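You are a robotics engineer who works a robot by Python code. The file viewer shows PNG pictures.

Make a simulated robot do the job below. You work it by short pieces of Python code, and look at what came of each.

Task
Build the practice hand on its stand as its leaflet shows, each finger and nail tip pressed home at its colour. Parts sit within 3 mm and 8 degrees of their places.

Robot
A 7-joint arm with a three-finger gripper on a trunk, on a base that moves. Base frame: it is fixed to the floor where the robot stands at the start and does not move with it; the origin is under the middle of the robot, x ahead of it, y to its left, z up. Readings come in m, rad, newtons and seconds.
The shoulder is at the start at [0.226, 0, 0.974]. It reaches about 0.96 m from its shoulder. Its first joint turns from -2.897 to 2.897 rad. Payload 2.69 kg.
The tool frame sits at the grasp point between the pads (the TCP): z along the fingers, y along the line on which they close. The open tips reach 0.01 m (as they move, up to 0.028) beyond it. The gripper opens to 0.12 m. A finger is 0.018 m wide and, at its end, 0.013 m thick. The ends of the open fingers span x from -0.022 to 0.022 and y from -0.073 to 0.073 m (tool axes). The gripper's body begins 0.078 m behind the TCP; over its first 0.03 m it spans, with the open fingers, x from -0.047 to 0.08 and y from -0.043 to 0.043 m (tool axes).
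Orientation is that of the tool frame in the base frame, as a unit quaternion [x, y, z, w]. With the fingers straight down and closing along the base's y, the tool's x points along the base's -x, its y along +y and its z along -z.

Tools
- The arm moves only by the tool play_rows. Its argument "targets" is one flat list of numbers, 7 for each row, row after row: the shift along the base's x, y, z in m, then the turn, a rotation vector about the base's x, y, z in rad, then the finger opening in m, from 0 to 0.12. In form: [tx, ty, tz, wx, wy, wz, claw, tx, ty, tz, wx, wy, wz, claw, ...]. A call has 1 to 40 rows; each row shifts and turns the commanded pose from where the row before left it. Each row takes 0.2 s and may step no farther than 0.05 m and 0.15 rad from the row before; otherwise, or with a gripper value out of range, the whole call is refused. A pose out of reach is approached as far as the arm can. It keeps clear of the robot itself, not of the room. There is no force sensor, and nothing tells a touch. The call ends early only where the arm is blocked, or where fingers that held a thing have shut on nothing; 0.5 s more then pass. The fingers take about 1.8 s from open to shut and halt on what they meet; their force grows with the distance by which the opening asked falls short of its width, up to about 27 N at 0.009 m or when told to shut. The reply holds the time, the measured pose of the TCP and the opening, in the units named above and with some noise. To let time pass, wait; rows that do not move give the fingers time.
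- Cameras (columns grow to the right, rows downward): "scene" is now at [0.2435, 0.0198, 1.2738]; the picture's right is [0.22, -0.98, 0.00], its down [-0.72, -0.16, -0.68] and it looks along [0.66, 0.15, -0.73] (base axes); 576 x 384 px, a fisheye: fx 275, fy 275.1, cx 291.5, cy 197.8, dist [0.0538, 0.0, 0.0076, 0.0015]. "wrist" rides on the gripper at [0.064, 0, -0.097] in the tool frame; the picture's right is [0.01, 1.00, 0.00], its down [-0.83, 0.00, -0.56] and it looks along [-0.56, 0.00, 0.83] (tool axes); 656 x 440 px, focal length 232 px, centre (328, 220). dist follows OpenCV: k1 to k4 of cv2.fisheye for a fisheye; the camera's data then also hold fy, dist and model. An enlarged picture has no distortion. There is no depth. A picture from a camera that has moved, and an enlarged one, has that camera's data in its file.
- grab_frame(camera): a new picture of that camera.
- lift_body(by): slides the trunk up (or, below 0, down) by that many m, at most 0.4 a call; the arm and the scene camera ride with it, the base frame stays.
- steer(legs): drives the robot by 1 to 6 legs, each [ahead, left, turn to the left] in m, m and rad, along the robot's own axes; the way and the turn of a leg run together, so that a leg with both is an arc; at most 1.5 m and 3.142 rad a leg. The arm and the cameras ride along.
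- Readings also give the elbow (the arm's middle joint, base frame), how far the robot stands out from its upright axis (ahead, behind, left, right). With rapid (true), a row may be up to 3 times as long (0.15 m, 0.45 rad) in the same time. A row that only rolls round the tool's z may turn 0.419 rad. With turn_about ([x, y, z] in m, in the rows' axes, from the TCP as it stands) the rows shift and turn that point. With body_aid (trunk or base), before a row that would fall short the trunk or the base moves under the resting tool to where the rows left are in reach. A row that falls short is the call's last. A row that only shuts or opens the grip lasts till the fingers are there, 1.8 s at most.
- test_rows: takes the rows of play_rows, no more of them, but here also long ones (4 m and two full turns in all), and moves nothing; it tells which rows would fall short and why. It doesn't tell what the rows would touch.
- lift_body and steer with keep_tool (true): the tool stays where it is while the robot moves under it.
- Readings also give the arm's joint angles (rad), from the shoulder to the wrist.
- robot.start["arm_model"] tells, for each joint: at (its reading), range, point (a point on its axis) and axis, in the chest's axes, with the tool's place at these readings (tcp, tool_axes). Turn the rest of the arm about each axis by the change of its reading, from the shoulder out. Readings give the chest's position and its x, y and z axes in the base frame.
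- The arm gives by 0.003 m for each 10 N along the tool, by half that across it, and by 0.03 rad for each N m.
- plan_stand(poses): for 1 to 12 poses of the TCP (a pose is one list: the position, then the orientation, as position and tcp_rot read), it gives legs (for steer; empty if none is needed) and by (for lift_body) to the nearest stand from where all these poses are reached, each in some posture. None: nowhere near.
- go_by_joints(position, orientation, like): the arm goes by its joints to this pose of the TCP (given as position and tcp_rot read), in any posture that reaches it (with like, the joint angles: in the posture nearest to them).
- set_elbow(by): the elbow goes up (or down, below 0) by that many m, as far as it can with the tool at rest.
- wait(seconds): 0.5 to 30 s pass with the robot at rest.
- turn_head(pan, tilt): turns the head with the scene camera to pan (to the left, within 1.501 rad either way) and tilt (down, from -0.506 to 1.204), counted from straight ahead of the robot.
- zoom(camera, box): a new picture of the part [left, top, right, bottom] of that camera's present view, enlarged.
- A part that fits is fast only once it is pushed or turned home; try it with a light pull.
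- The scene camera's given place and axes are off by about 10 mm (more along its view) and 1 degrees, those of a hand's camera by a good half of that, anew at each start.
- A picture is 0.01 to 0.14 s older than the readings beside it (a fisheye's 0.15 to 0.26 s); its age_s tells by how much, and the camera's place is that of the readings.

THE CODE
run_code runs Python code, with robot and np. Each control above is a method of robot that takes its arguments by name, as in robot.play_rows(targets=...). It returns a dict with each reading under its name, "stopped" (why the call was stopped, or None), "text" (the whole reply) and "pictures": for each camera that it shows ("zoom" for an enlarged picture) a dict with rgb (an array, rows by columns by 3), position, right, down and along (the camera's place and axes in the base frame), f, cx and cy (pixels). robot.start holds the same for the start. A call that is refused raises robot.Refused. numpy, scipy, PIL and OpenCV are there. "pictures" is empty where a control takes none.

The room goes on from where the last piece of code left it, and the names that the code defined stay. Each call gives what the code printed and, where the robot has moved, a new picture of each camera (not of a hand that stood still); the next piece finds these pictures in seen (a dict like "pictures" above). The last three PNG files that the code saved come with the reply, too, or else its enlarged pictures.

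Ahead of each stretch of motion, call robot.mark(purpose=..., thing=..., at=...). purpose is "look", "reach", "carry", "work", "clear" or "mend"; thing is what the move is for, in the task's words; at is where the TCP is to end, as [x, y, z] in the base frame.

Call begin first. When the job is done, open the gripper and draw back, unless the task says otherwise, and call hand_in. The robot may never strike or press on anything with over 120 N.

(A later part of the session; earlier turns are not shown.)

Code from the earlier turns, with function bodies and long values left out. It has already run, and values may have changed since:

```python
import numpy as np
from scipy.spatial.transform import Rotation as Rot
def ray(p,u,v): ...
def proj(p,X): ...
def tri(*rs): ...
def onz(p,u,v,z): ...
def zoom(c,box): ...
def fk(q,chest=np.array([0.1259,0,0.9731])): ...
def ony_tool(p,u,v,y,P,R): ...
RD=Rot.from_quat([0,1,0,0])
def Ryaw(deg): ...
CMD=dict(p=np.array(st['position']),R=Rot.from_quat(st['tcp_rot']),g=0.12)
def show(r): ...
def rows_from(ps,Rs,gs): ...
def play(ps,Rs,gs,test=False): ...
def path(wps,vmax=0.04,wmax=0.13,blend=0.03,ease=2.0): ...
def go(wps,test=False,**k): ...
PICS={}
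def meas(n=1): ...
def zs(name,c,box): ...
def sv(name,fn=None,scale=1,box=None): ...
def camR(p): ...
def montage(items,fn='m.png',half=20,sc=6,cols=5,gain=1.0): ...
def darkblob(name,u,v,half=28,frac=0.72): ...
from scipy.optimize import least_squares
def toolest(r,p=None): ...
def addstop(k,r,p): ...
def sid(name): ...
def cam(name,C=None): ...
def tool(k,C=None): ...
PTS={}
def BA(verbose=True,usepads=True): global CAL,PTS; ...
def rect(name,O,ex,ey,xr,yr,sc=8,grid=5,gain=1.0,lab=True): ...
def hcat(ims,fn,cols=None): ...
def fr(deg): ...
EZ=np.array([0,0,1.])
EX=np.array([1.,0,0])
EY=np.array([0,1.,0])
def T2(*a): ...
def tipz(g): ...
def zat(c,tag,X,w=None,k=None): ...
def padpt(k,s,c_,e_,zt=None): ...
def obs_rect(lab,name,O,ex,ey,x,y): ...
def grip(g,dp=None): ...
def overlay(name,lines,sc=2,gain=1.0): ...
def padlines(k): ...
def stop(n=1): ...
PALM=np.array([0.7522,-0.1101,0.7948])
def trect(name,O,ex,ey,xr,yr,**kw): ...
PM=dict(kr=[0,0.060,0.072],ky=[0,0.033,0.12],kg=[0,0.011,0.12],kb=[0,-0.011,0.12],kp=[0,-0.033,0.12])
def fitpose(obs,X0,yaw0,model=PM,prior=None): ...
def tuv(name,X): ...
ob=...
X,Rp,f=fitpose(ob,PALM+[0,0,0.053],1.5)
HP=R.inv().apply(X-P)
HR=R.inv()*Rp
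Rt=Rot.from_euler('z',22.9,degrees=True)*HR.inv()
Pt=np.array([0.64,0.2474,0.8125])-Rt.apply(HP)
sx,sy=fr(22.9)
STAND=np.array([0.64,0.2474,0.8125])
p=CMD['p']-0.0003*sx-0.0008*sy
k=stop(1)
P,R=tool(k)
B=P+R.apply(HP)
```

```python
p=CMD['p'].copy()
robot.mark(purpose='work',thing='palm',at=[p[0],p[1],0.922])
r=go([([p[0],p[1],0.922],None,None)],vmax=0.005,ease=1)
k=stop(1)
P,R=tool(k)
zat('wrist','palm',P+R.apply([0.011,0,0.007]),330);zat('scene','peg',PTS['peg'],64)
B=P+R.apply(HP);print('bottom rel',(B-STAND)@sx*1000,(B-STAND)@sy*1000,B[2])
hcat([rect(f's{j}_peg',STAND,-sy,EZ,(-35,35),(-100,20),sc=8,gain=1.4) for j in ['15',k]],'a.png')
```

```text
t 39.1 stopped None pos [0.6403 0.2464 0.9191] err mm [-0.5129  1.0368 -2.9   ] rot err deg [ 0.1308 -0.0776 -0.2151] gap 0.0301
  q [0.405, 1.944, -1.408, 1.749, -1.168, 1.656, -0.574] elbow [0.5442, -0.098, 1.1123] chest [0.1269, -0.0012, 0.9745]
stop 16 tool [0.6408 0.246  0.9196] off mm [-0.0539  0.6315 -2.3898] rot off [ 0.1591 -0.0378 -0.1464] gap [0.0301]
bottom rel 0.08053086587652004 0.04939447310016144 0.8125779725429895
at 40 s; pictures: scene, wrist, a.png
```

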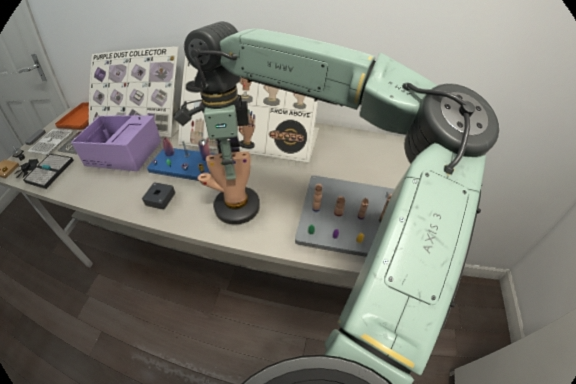

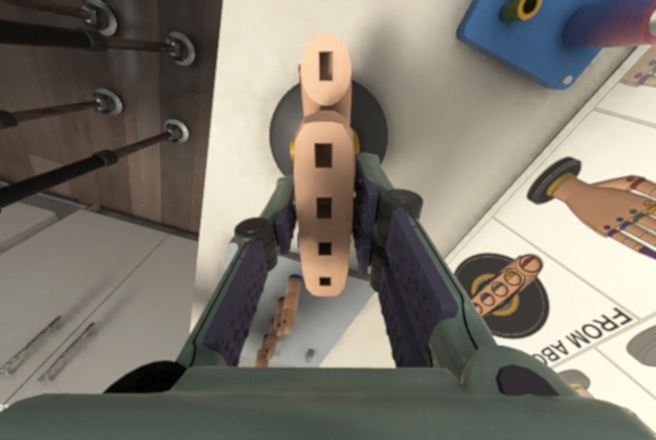

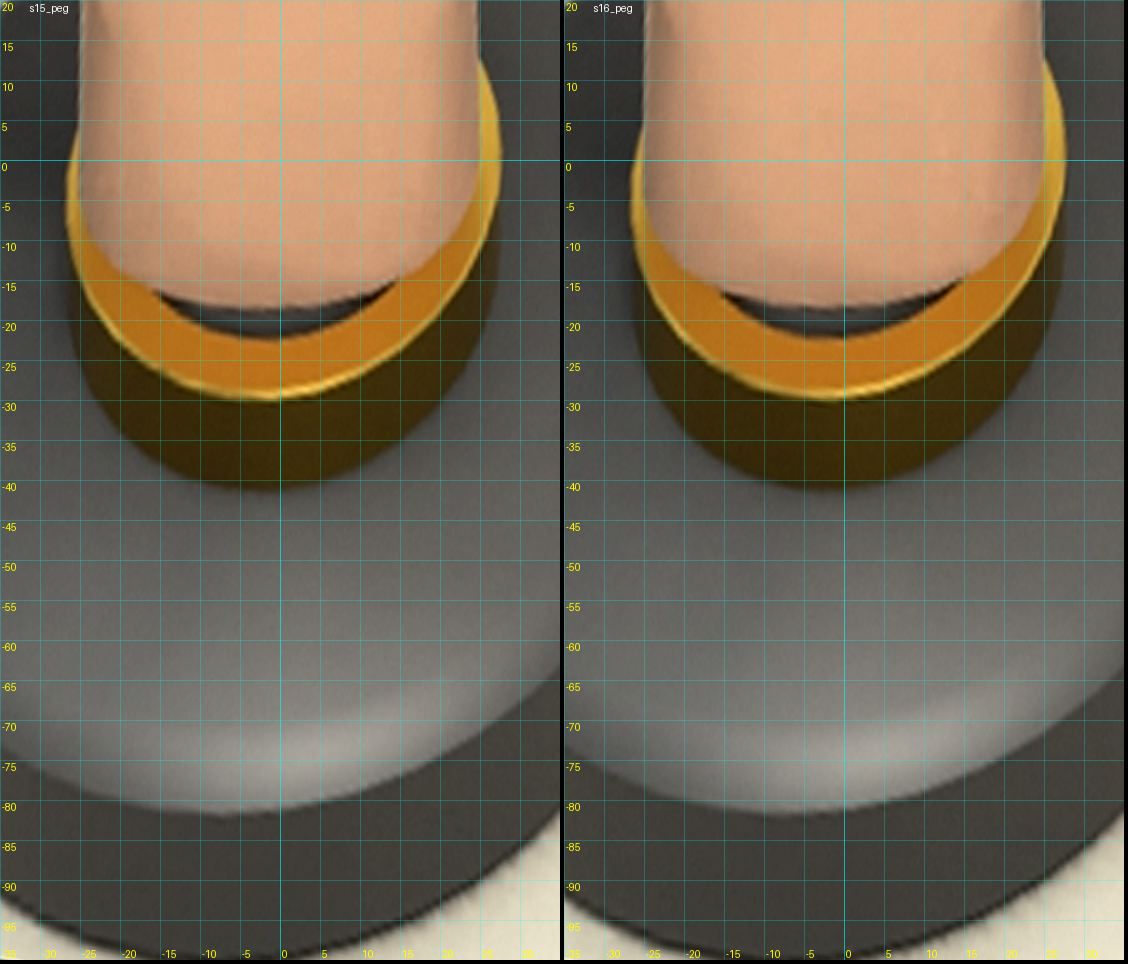

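```python
tx,ty=fr(1.5);ZT=0.795
FO=np.array([0.6705,-0.0422,ZT])
FIDX=dict(b=2,r=1,p=0,g=-1,y=-2);LEDGE=dict(b=0.066,r=0.040,p=0.048,g=0.072,y=0.062)
FP={c:FO+ty*0.052*i for c,i in FIDX.items()}
ims=[]
for c,ns in dict(b=['s0_f2','w2_fing','w1_tray2'],r=['s0_f2','w2_fing','w1_tray2'],p=['s0_f2','w2_fing2','w1_tray2'],g=['s0_f1','w2_fing2','w1_tray'],y=['s0_f1','w2_fing2','w1_tray']).items():
    ims.append([rect(n,FP[c]+[0,0,LEDGE[c]],-ty,tx,(-11,11),(-11,11),sc=12,grid=2,gain=1.2) for n in ns])
hcat([ims[i][j] for j in range(3) for i in range(5)],'a.png',cols=5)
ims=[]
for c,ns in dict(b=['s1_tray','w2_fing','w3_blue'],r=['s0_f2','w2_fing','w1_tray2'],p=['s0_f2','w2_fing2','w1_tray2'],g=['s0_f1','w2_fing2','w11_palm'],y=['s0_f1','w13_palm','w12_palm']).items():
    ims.append([rect(n,FP[c]+[0,0,0.001],-ty,tx,(-13,13),(-13,13),sc=10,grid=2,gain=1.4) for n in ns])
hcat([ims[i][j] for j in range(3) for i in range(5)],'b.png',cols=5)
```

```text
at 40 s; pictures: a.png, b.png
```

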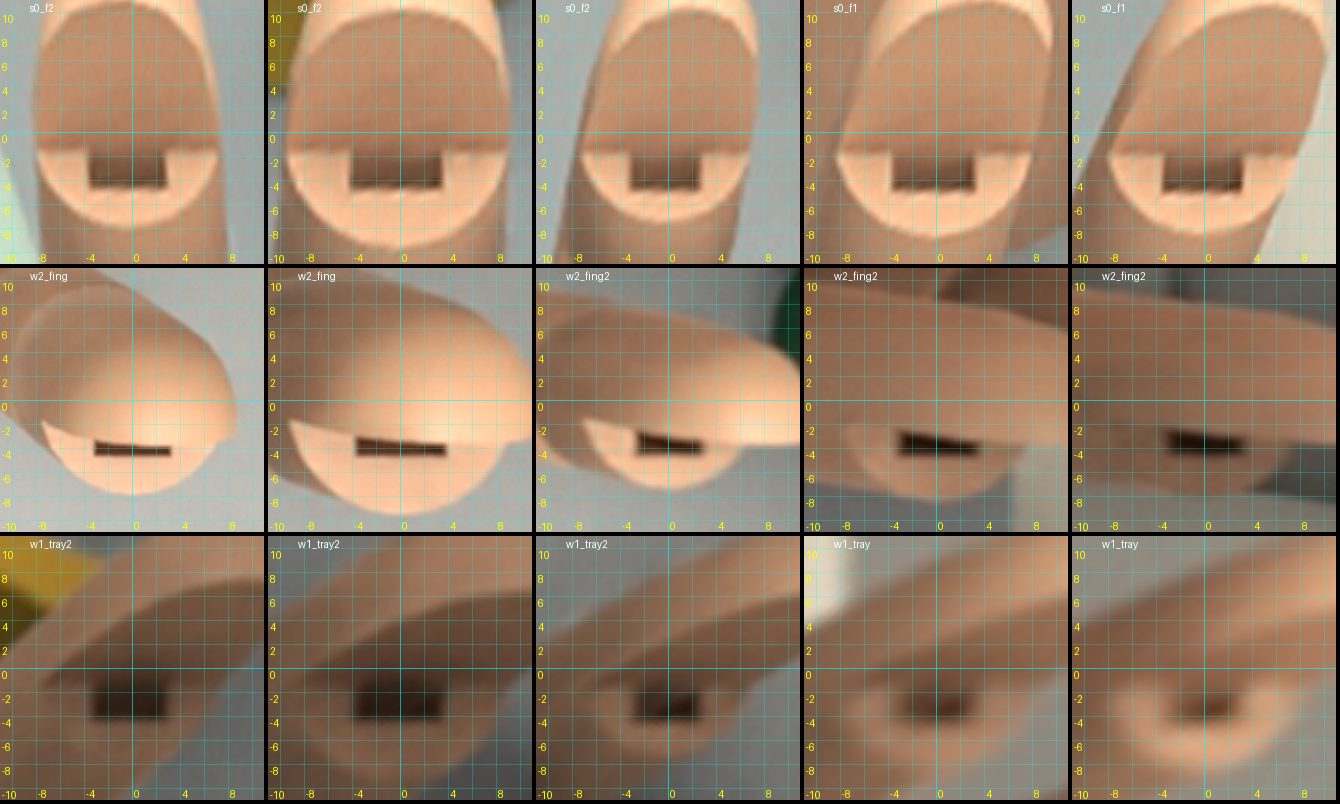

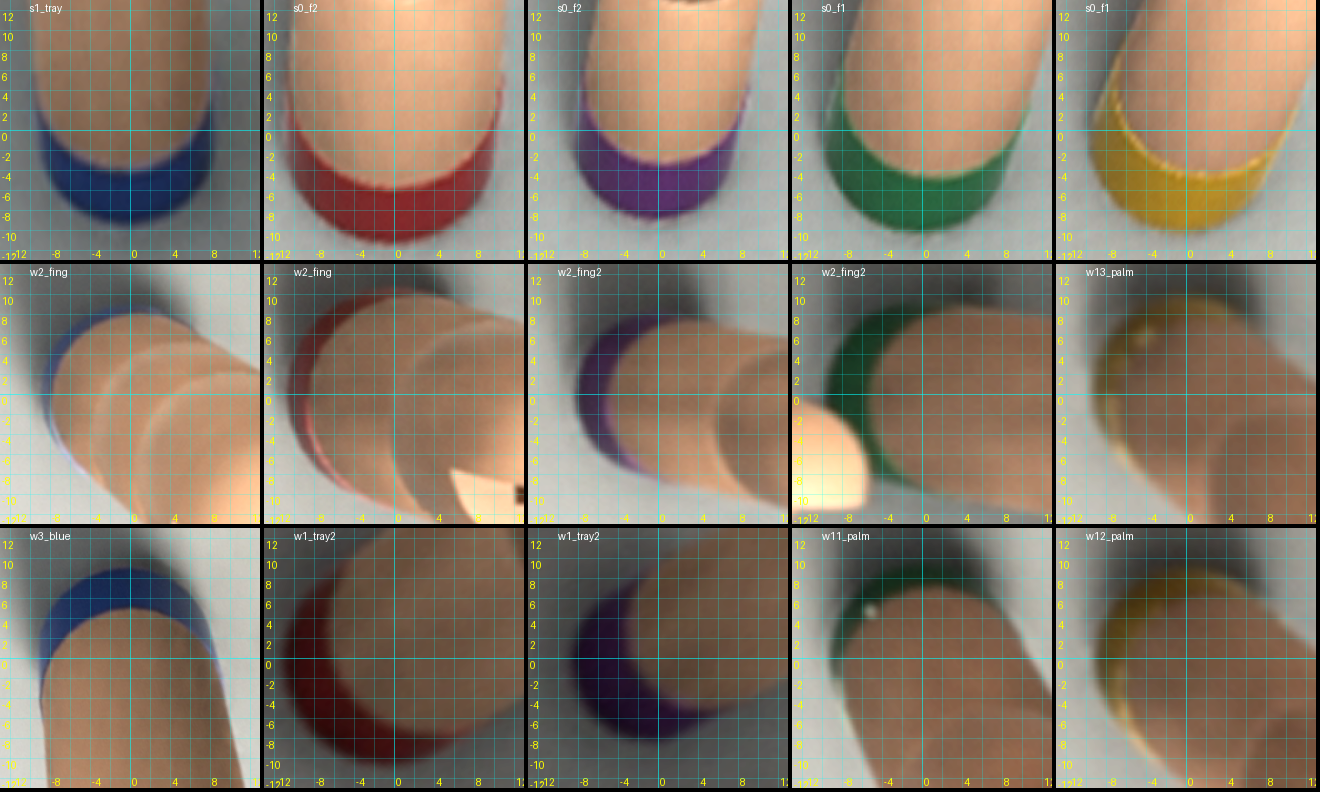

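```python
FO=np.array([0.6704,-0.04195,ZT]);FP={c:FO+ty*0.052*i for c,i in FIDX.items()}
RB=dict(b=0.0088,r=0.0105,p=0.008,g=0.0095,y=0.0092)
robot.mark(purpose='clear',thing='palm',at=list(CMD['p']))
r=grip(0.042)
c='r';PHI=20;HT=0.024
tgt=FP[c]+[0,0,HT+0.0277]
robot.mark(purpose='reach',thing='red finger (thumb)',at=list(tgt))
p=CMD['p'].copy()
r=go([([p[0],p[1],0.995],None,None),([tgt[0],tgt[1],0.945],Ryaw(-88.5+PHI),0.036),(tgt,None,None)],vmax=0.033,blend=0.03,ease=2.5)
k=stop(1)
def look_tray_finger(c,k):
    zat('wrist','f',FP[c]+[0,0,LEDGE[c]*0.55],200);zat('scene','f',FP[c]+[0,0,0.04],64)
    P,R=tool(k);T=P+R.apply([0,0,0.02])-FP[c];print('tool rel finger (tx,ty) mm',T@tx*1000,T@ty*1000)
    hcat([rect(f'w{k}_f',FP[c]+[0,0,LEDGE[c]],-ty,tx,(-13,13),(-13,13),sc=16,grid=2,gain=1.3),rect(f'w{k}_f',FP[c]+[0,0,0.001],-ty,tx,(-13,13),(-13,13),sc=16,grid=2,gain=1.5),overlay(f'w{k}_f',[],1)],'a.png')
look_tray_finger(c,k)
zat('scene','hand',STAND+[0,0.01,0.09],80);sv(f's{k}_hand')
```

```text
t 40.4 stopped None pos [0.6396 0.2447 0.9211] err mm [-1.2129 -0.6632 -0.9   ] rot err deg [ 0.1308 -0.0776 -0.2151] gap 0.042
  q [0.407, 1.944, -1.407, 1.751, -1.166, 1.658, -0.572] elbow [0.5461, -0.1017, 1.1117] chest [0.1266, -0.0013, 0.9748]
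t 43.8 stopped None pos [0.6679 0.0111 0.8455] err mm [-1.1388  1.0678 -1.2   ] rot err deg [-0.0302  0.1592  0.1027] gap 0.0359
  q [0.984, 1.742, -1.4, 1.979, -1.344, 1.658, -0.93] elbow [0.4507, -0.2756, 1.0422] chest [0.1266, 0.0003, 0.9737]
stop 17 tool [0.6679 0.0115 0.8461] off mm [-1.0962  1.4545 -0.5821] rot off [0.0236 0.0022 0.1993] gap [0.0359]
tool rel finger (tx,ty) mm -1.0583003071226542 1.490898040857877
at 44 s; pictures: scene, wrist, a.png, s17_hand.png
```

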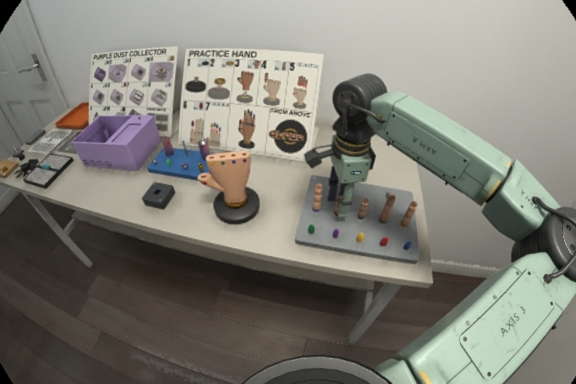

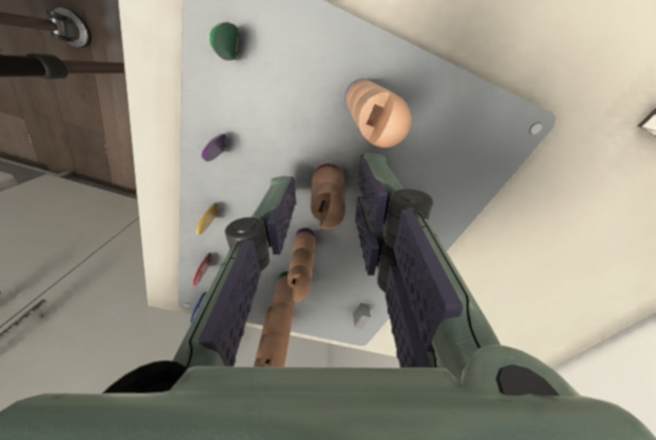

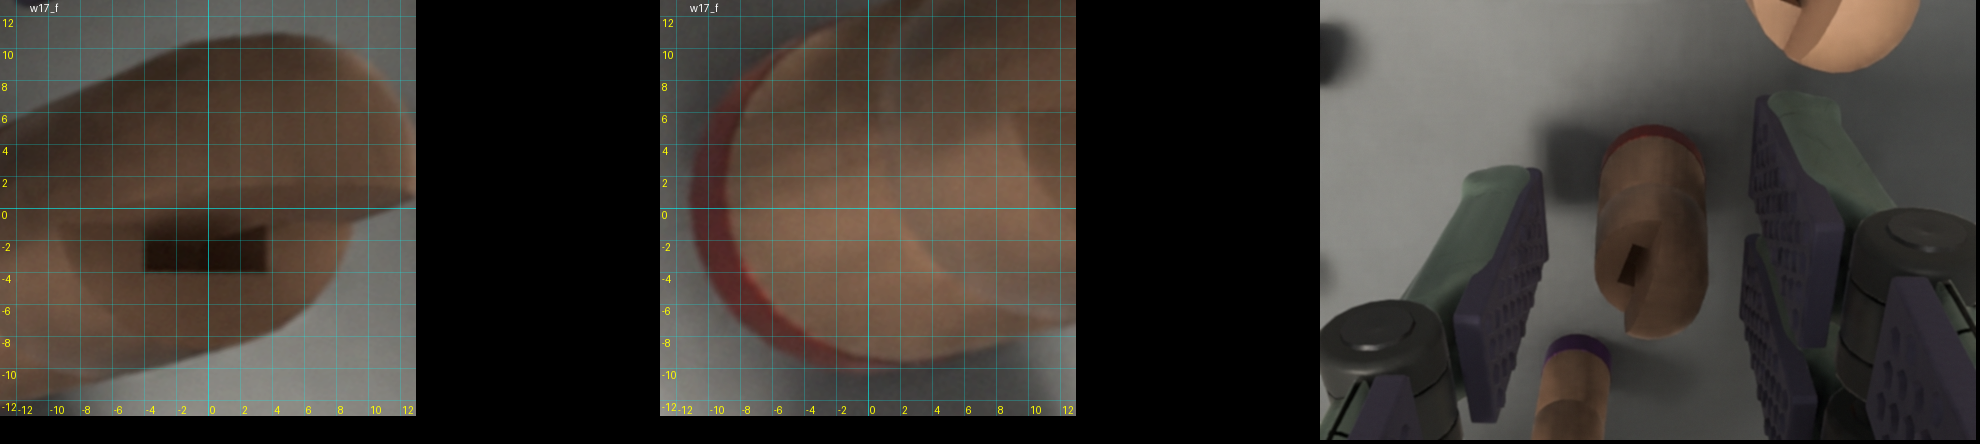

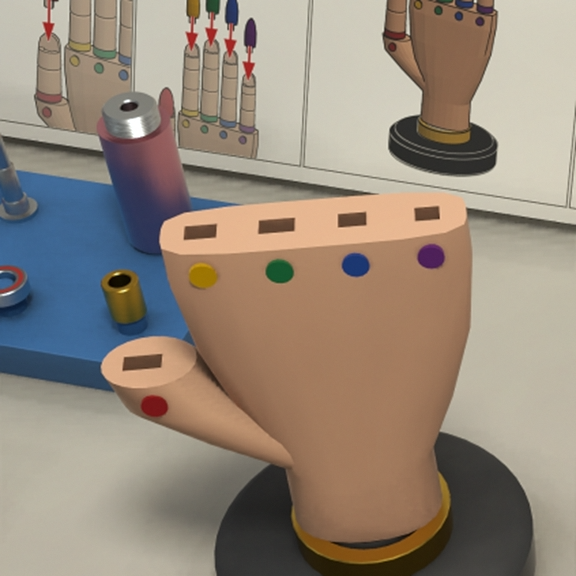

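```python
zs('w17_n1','wrist',[170,5,280,79]);zs('w17_n2','wrist',[160,110,270,184]);zs('w17_n3','wrist',[130,195,290,302])
r=grip(0.008,0.00115*tx-0.0014*ty+[0,0,0.0004])
k=stop(1)
look_tray_finger(c,k)
ob=[(l,'s17_hand')+darkblob('s17_hand',u,v,h,0.7) for l,u,v,h in [('kr',142,362,24),('ky',200,232,20),('kg',277,226,22),('kb',352,220,18),('kp',427,214,17)]]
SOCK={l[1]:STAND+Rot.from_euler('z',22.9,degrees=True).apply(v) for l,v in PM.items()}
for l,n,u,v in ob: print(l,np.array([u,v])-proj(cam(n),SOCK[l[1]])[0])
print(PICS['s17_hand']['f'])
```

```text
t 45.0 stopped None pos [0.6685 0.0099 0.8456] err mm [-1.7251  1.2372 -1.5   ] rot err deg [0.0645 0.0947 0.1027] gap 0.0184
  q [0.986, 1.742, -1.4, 1.974, -1.346, 1.66, -0.935] elbow [0.452, -0.2748, 1.0408] chest [0.1266, 0.0003, 0.9737]
stop 18 tool [0.6691 0.0093 0.8457] off mm [-1.1008  0.6449 -1.4025] rot off [ 0.0248 -0.0058  0.123 ] gap [0.0184]
tool rel finger (tx,ty) mm 0.06873464783156207 -0.7178994252469907
kr [-0.9806 -2.1887]
ky [-1.32   -2.1764]
kg [-1.1648 -2.0475]
kb [-1.0528 -1.928 ]
kp [-0.763  -1.8203]
1828.7
at 45 s; pictures: scene, wrist, a.png
```

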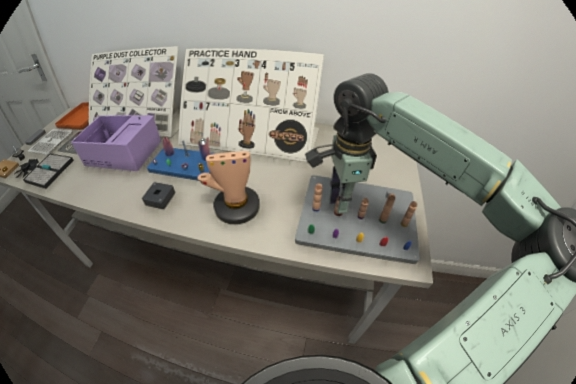

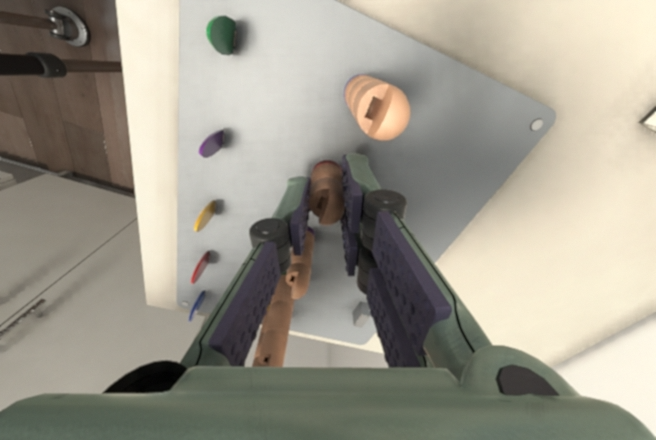

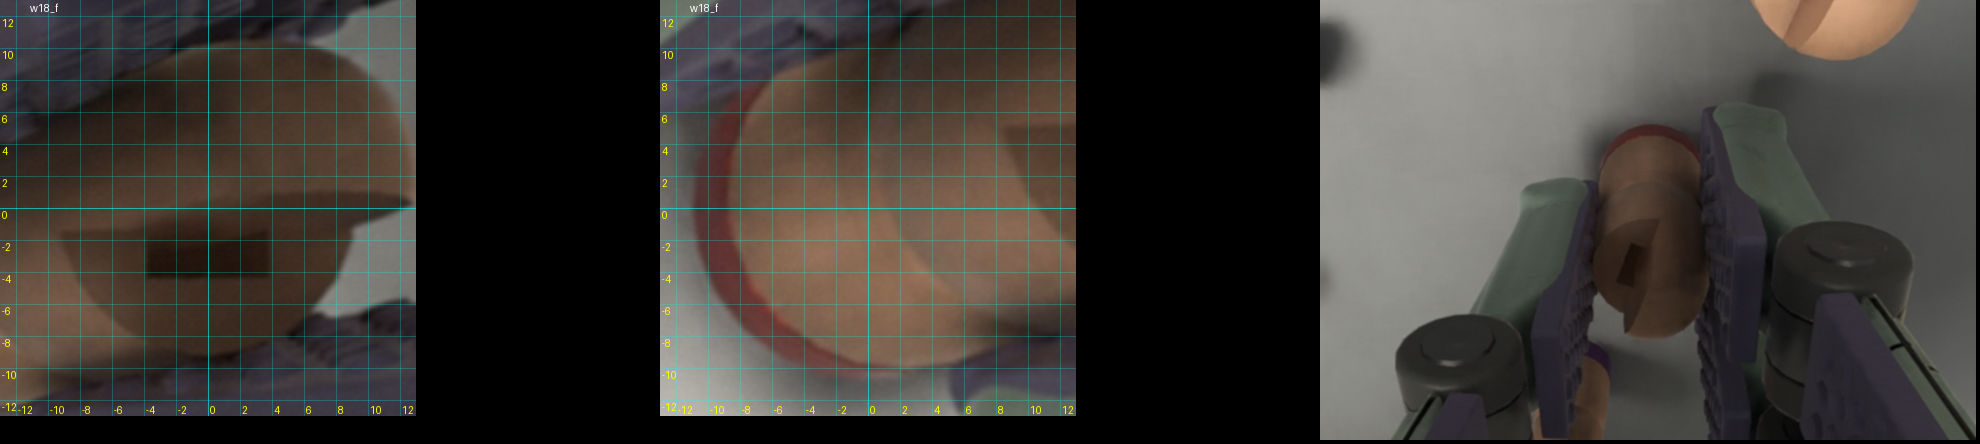

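```python
RS=Rot.from_euler('z',22.9,degrees=True);RT=Rot.from_euler('z',1.5,degrees=True)
def inhand(k,X,Rw):
    P,R=tool(k);return R.inv().apply(X-P),R.inv()*Rw
def toolfor(X,Rw):
    Rt=Rw*HR.inv();return X-Rt.apply(HP),Rt
def path2(wps,v0,v1,vmax=0.03,acc=0.006,wmax=0.12,blend=0.03):
    """like path, but starts at v0 per row and ends at v1 per row with a limited change of speed"""
    ps,Rs,gs=path(wps,vmax=0.0005,wmax=wmax*0.0005/vmax,blend=blend,ease=0.5)
    ps=[CMD['p']]+ps;Rs=[CMD['R']]+Rs;gs=[CMD['g']]+gs
    d=np.array([max(np.linalg.norm(ps[i+1]-ps[i]),(Rs[i+1]*Rs[i].inv()).magnitude()*vmax/wmax) for i in range(len(ps)-1)]);s=np.r_[0,np.cumsum(d)]
    n=1
    while True:
        j=np.arange(n);w=np.minimum(vmax,np.minimum(v0+acc*j,v1+acc*(n-1-j)))
        if w.sum()>=s[-1]: break
        n+=1
    idx=[int(np.argmin(abs(s-x))) for x in np.cumsum(w)/w.sum()*s[-1]];idx[-1]=len(s)-1
    return [ps[i] for i in idx],[Rs[i] for i in idx],[gs[i] for i in idx]
def go2(wps,v0=0.005,v1=0.004,test=False,**k): return play(*path2(wps,v0,v1,**k),test=test)
HP,HR=inhand('18',FP['r']+0.0001*tx,RT);print(HP*1000)
Pt,Rt=toolfor(SOCK['r'],RS);print(Pt)
robot.mark(purpose='carry',thing='red finger (thumb)',at=list(Pt))
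p=CMD['p'].copy()
r=go2([([p[0],p[1],0.97],None,None),([0.655,0.11,1.025],Ryaw(-60),None),(Pt+0.008*sy+[0,0,0.088],Rt,None),(Pt+[0,0,0.024],None,None)],acc=0.005)
k=stop(1)
def look_socket(c,k,dz):
    P,R=tool(k);B=P+R.apply(HP)-SOCK[c];print('base rel socket (sx,sy,z) mm',B@sx*1000,B@sy*1000,B[2]*1000)
    zat('wrist','f',SOCK[c]+[0,0,dz+0.015],170);zat('scene','f',SOCK[c]+[0,0,0.025],64)
    Rw=R*HR;Bw=P+R.apply(HP)
    hcat([rect(f'w{k}_f',Bw+Rw.apply([0,0,LEDGE[c]]),-sy,sx,(-13,13),(-13,13),sc=16,grid=2,gain=1.3),rect(f'w{k}_f',SOCK[c],-sy,sx,(-16,10),(-13,13),sc=16,grid=2,gain=1.0),rect(f's{k}_f',SOCK[c],-sy,EZ,(-16,16),(-8,32),sc=12,grid=2)],'a.png')
    hcat([overlay(f'w{k}_f',[],1),overlay(f's{k}_f',[],1)],'b.png')
look_socket(c,k,0.024)
```

```text
[ 0.6521  0.2685 50.6978]
[0.6169 0.302  0.9352]
t 50.1 stopped None pos [0.6151 0.3026 0.9578] err mm [-1.8044  0.6112 -1.3975] rot err deg [-0.2354  0.0877 -0.4129] gap 0.0184
  q [0.248, 1.986, -1.375, 1.649, -1.134, 1.723, -0.84] elbow [0.5523, -0.0452, 1.1234] chest [0.1266, 0.0003, 0.9737]
stop 19 tool [0.6157 0.3022 0.9582] off mm [-1.2133  0.2391 -1.0318] rot off [-0.261   0.1456 -0.3641] gap [0.0184]
base rel socket (sx,sy,z) mm -1.229011693402274 0.5301969823599468 22.966450703378992
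at 51 s; pictures: scene, wrist, a.png, b.png
```

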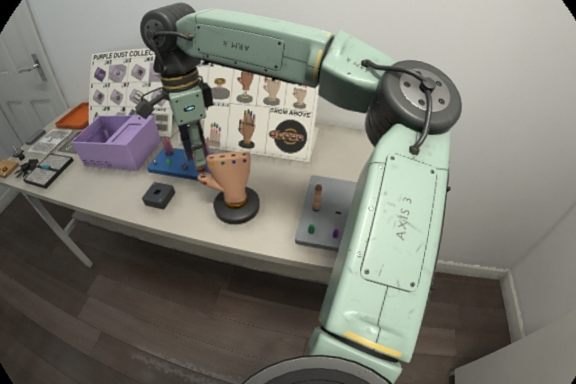

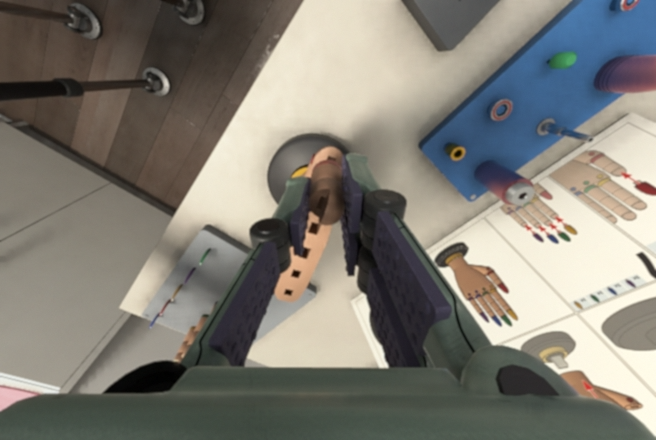

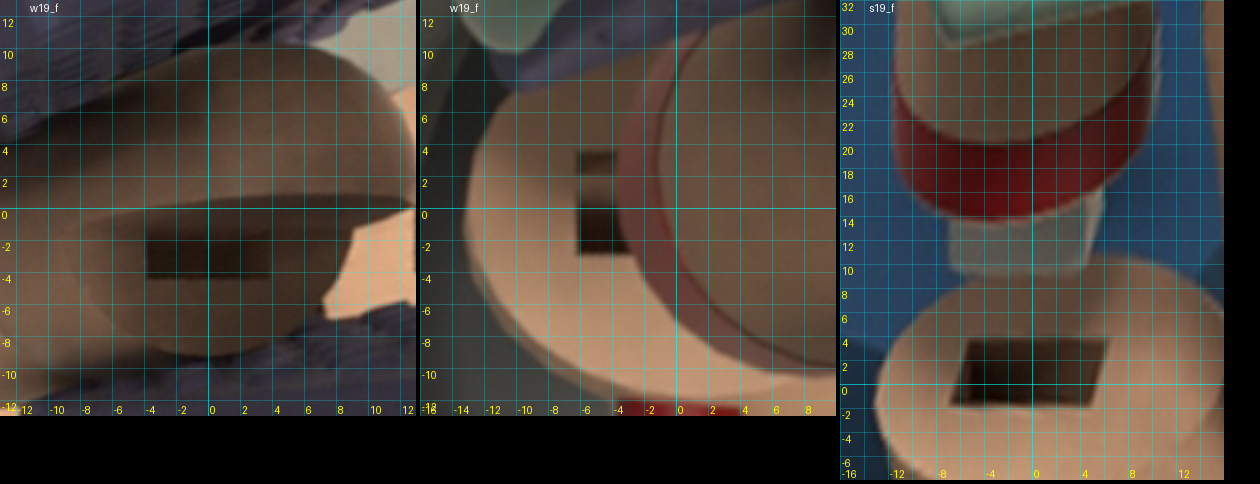

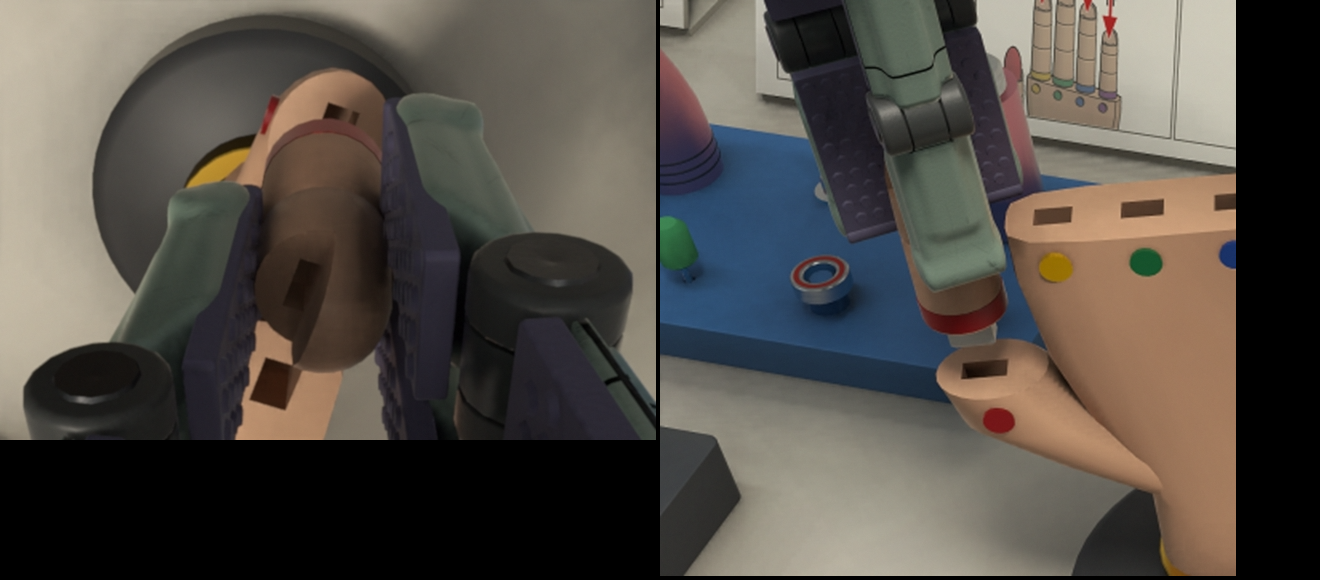

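```python
zat('wrist','s',SOCK['g']*0.5+SOCK['b']*0.5,150)
im1=rect('w19_s',STAND+[0,0,0.12],-sy,sx,(-45,45),(-8,8),sc=14,grid=2)
p=CMD['p']+0.0016*sx
r=go([(p-[0,0,0.009],None,None)],vmax=0.006,ease=1)
k=stop(1)
zat('wrist','s',SOCK['g']*0.5+SOCK['b']*0.5,160)
hcat([im1,rect(f'w{k}_s',STAND+[0,0,0.12],-sy,sx,(-45,45),(-8,8),sc=14,grid=2)],'c.png',cols=1)
look_socket(c,k,0.014)
```

```text
t 51.6 stopped None pos [0.618  0.303  0.9482] err mm [-0.3783  0.3886 -1.9975] rot err deg [-0.2354  0.0877 -0.4129] gap 0.0184
  q [0.25, 1.986, -1.398, 1.656, -1.134, 1.698, -0.845] elbow [0.5491, -0.0452, 1.1251] chest [0.1267, 0.0003, 0.9736]
stop 20 tool [0.6179 0.3022 0.9487] off mm [-0.4969 -0.4568 -1.4663] rot off [-0.2223  0.1464 -0.3672] gap [0.0184]
base rel socket (sx,sy,z) mm 0.7728429530622168 -0.3577835062069052 13.532220154333752
at 52 s; pictures: scene, wrist, c.png, a.png, b.png
```

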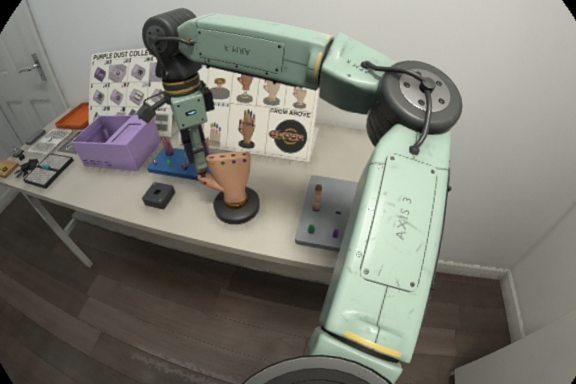

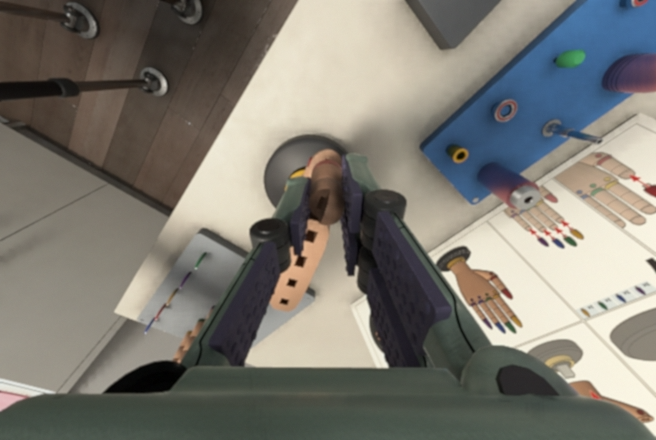

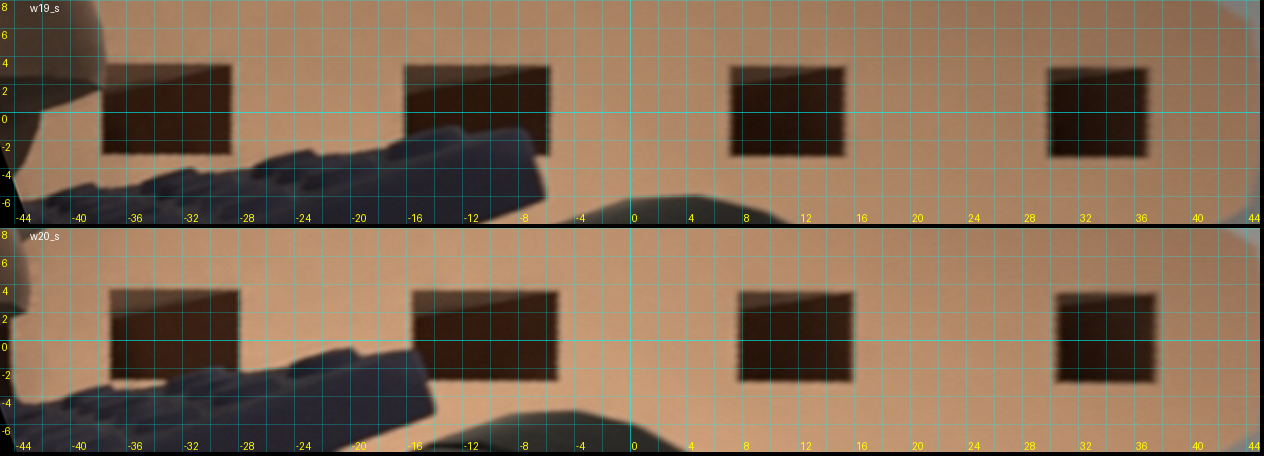

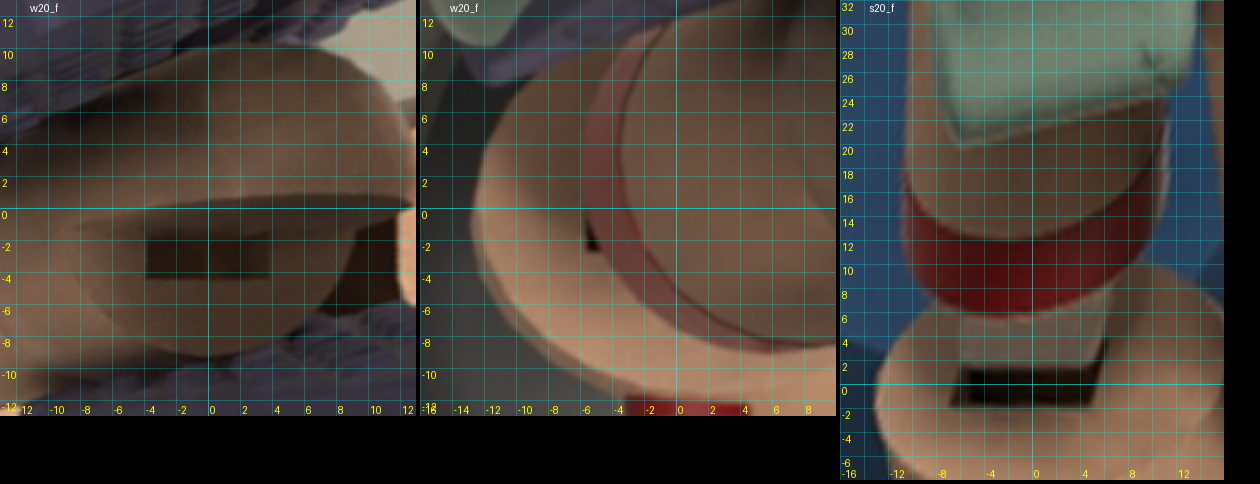

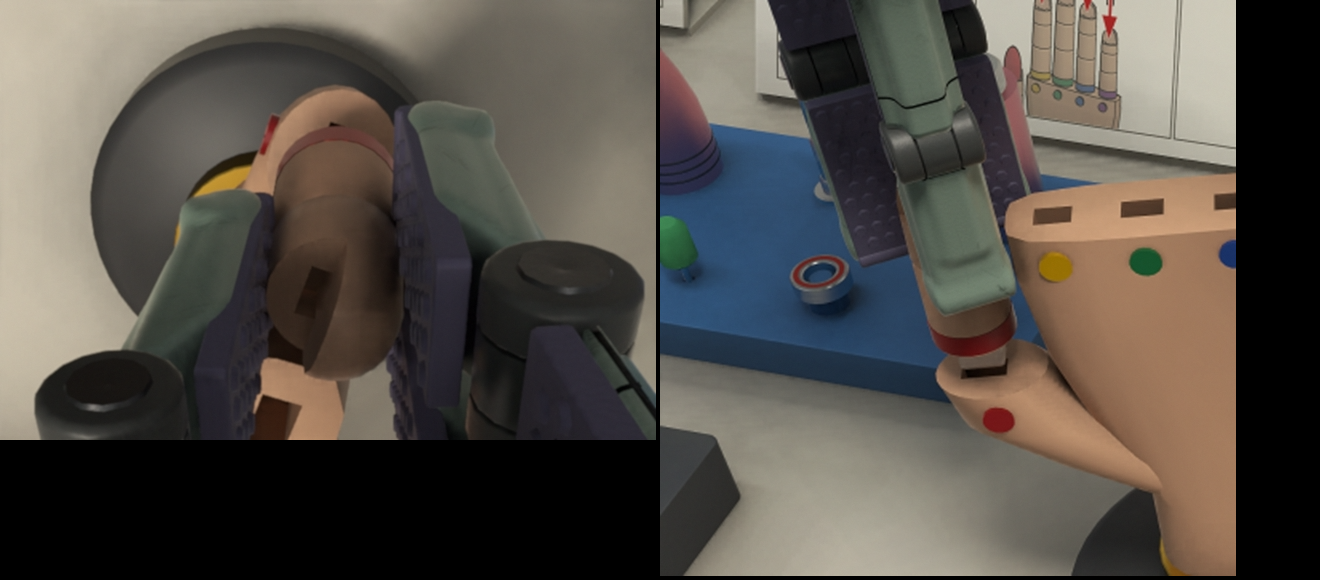

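```python
p=CMD['p']-0.0002*sx+0.0004*sy
robot.mark(purpose='work',thing='red finger (thumb)',at=list(p-[0,0,0.017]))
r=go([(p-[0,0,0.0015],None,None),(p-[0,0,0.017],None,None)],vmax=0.0035,ease=1,blend=0.001)
k=stop(1)
look_socket(c,k,0.0)
```

```text
t 53.4 stopped None pos [0.618  0.3023 0.9352] err mm [-0.0384 -0.6021  2.0025] rot err deg [-0.1303  0.042  -0.0521] gap 0.0184
  q [0.255, 1.97, -1.41, 1.684, -1.154, 1.674, -0.838] elbow [0.5517, -0.0506, 1.1193] chest [0.1263, -0.0001, 0.9738]
stop 21 tool [0.6179 0.3023 0.9355] off mm [-0.093  -0.6141  2.2547] rot off [-0.1307 -0.0505 -0.0466] gap [0.0184]
base rel socket (sx,sy,z) mm 1.0720861970941407 -0.25354235324332036 0.2530629270827145
at 54 s; pictures: scene, wrist, a.png, b.png
```

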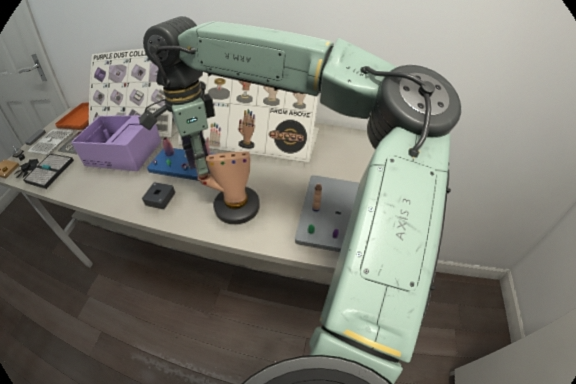

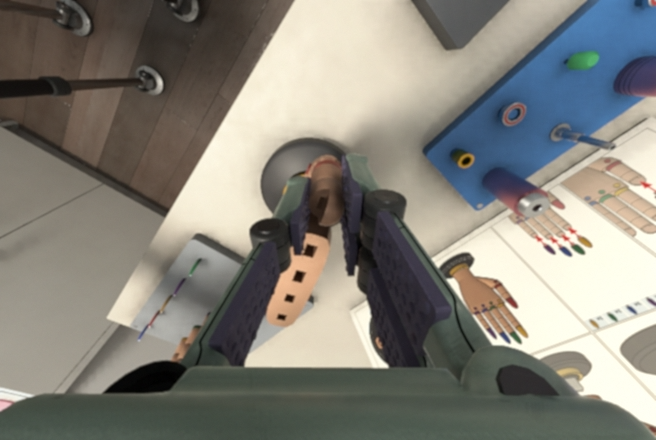

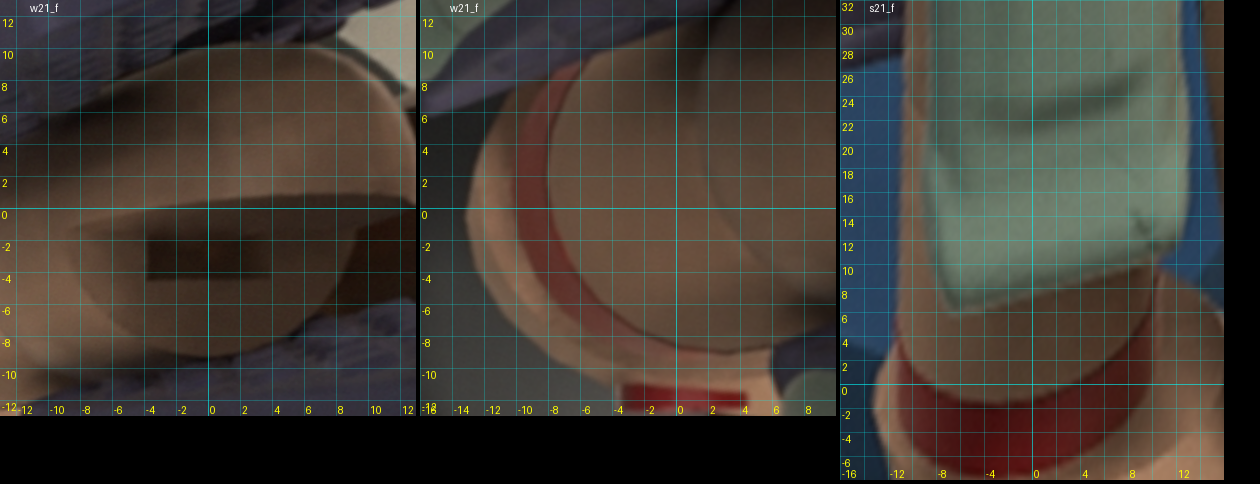

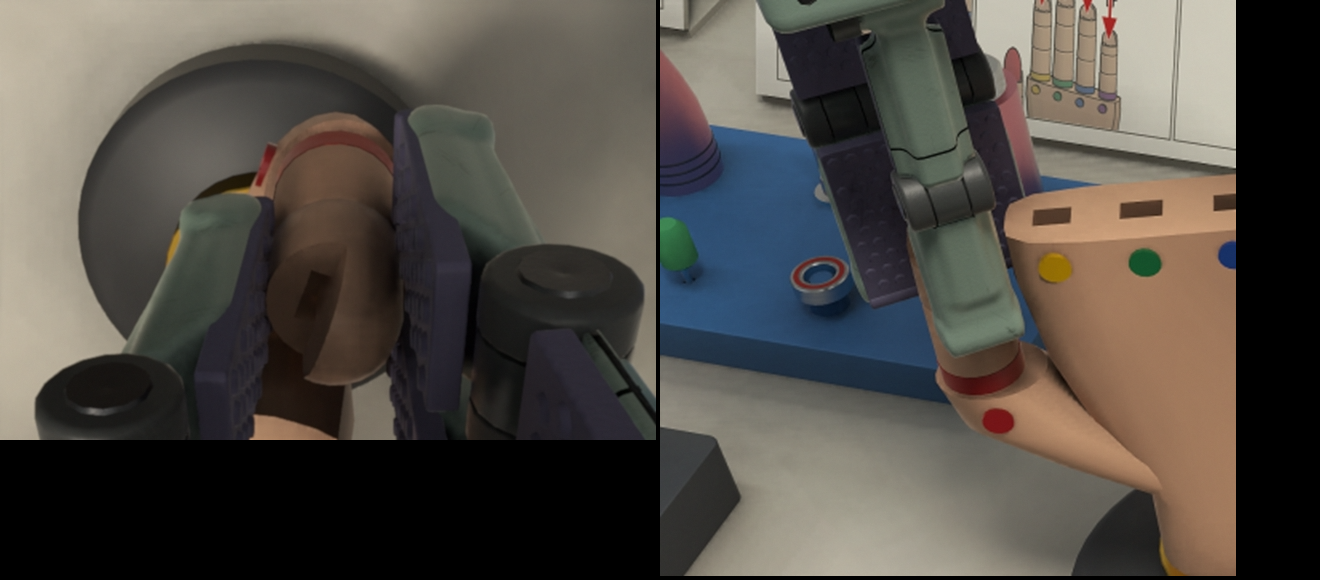

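```python
p=CMD['p'].copy()
robot.mark(purpose='work',thing='red finger (thumb)',at=[p[0],p[1],0.9384])
r=go([([p[0],p[1],0.9384],None,None)],vmax=0.004,ease=1)
k=stop(1)
look_socket(c,k,0.0)
hcat([rect(f's{j}_f',SOCK[c],-sy,EZ,(-16,40),(-14,60),sc=9,grid=2) for j in ['20','21',k]],'b.png')
```

```text
t 54.6 stopped None pos [0.6181 0.3023 0.9353] err mm [ 0.0616 -0.6021 -3.1   ] rot err deg [-0.1303  0.042  -0.0521] gap 0.0184
  q [0.255, 1.972, -1.41, 1.682, -1.152, 1.676, -0.838] elbow [0.5531, -0.0491, 1.1204] chest [0.1267, 0.0002, 0.9734]
stop 22 tool [0.6181 0.3024 0.9356] off mm [ 0.0123 -0.5468 -2.7887] rot off [-0.1478 -0.0135 -0.0451] gap [0.0184]
base rel socket (sx,sy,z) mm 1.1591388748461648 -0.2336057298634462 0.41217579392849313
at 55 s; pictures: scene, wrist, a.png, b.png
```

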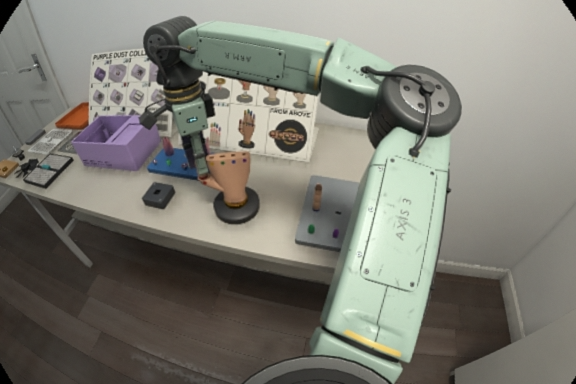

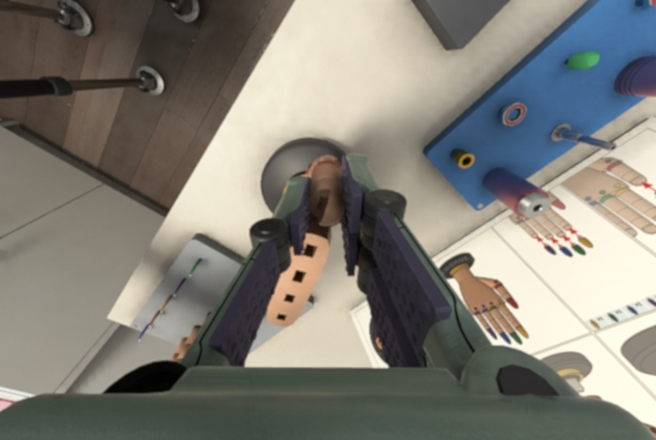

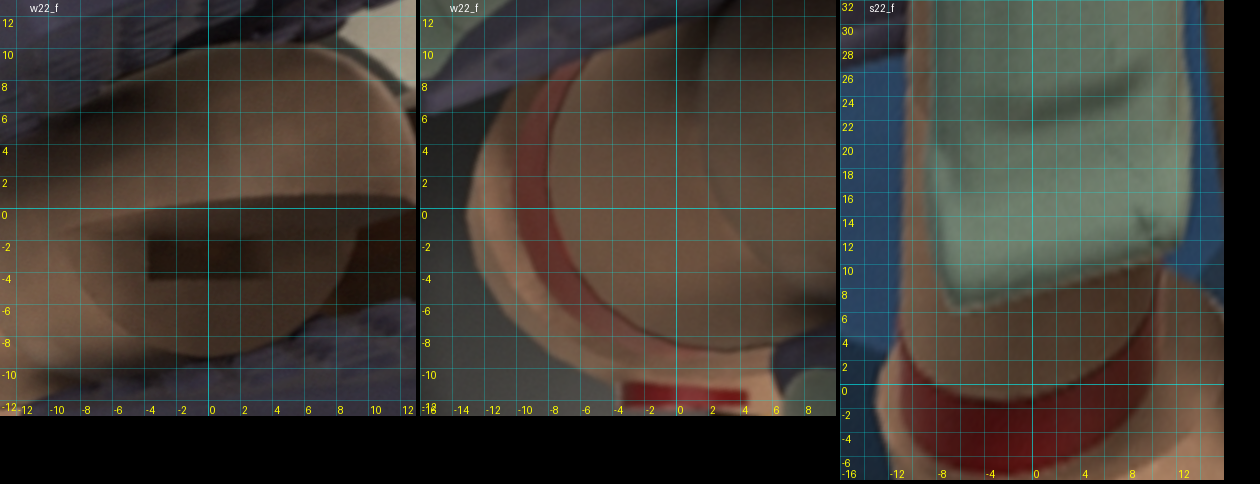

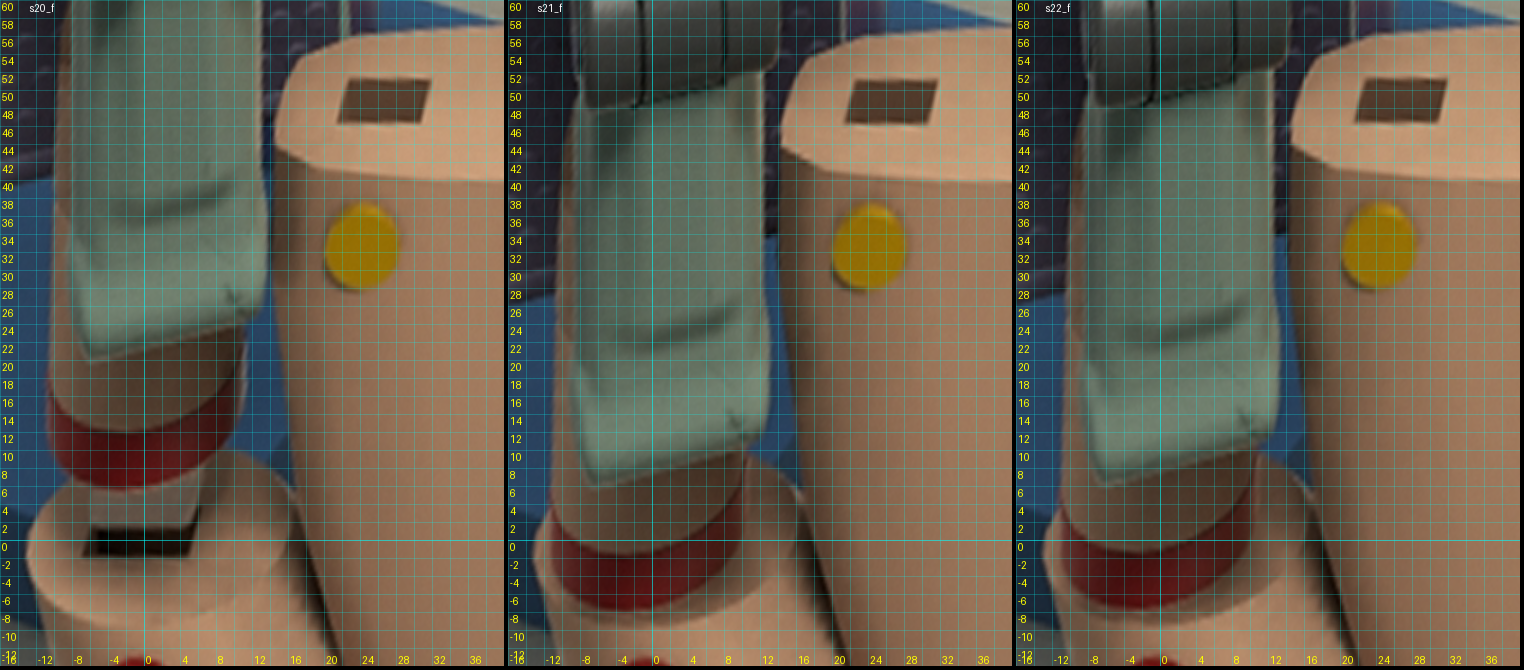

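```python
NAME=dict(r='red',y='yellow',g='green',b='blue',p='purple')
robot.mark(purpose='clear',thing='red finger (thumb)',at=list(CMD['p']))
r=grip(0.030)
c='p';PHI=13
def reach_finger(c,zup,bias):
    tgt=FP[c]+[0,0,LEDGE[c]-0.018+0.0277]+bias
    robot.mark(purpose='reach',thing=NAME[c]+' finger',at=list(tgt))
    p=CMD['p'].copy()
    go2([([p[0],p[1],zup],None,None),([tgt[0],tgt[1],max(0.955,zup-0.07)],Ryaw(-88.5+PHI),0.032),(tgt,None,None)],v0=0.008,v1=0.004,acc=0.008,vmax=0.036)
    k=stop(1);look_tray_finger(c,k);return k
def look_tray_finger(c,k):
    zat('wrist','f',FP[c]+[0,0,LEDGE[c]*0.55],200);zat('scene','f',FP[c]+[0,0,0.04],64)
    P,R=tool(k);T=P+R.apply([0,0,0.02])-FP[c];print('tool rel finger (tx,ty) mm',T@tx*1000,T@ty*1000)
    hcat([rect(f'w{k}_f',FP[c]+[0,0,LEDGE[c]],-ty,tx,(-13,13),(-13,13),sc=16,grid=2,gain=1.5),rect(f'w{k}_f',FP[c]+[0,0,0.001],-ty,tx,(-13,13),(-13,13),sc=16,grid=2,gain=1.5),overlay(f'w{k}_f',[],1).crop((120,0,536,416))],'a.png')
k=reach_finger(c,1.005,np.array([0.0008,-0.0008,0.0008]))
```

```text
t 55.9 stopped None pos [0.6168 0.3035 0.9375] err mm [-1.2384  0.5979 -0.9   ] rot err deg [-0.1303  0.042  -0.0521] gap 0.0306
  q [0.251, 1.974, -1.41, 1.679, -1.15, 1.677, -0.838] elbow [0.5524, -0.0468, 1.1179] chest [0.1266, 0.0003, 0.9736]
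t 59.9 stopped None pos [ 0.6703 -0.042   0.8523] err mm [-0.9   0.75 -1.2 ] rot err deg [ 0.     -0.      0.0415] gap 0.0306
  q [1.096, 1.758, -1.391, 1.957, -1.33, 1.665, -0.937] elbow [0.4157, -0.296, 1.0452] chest [0.1265, 0.0005, 0.9739]
stop 23 tool [ 0.6704 -0.0423  0.8533] off mm [-0.7788  0.4538 -0.1621] rot off [-0.0764 -0.0122  0.0895] gap [0.0306]
tool rel finger (tx,ty) mm 0.01568405337828053 -0.3734339512738238
at 60 s; pictures: scene, wrist, a.png
```

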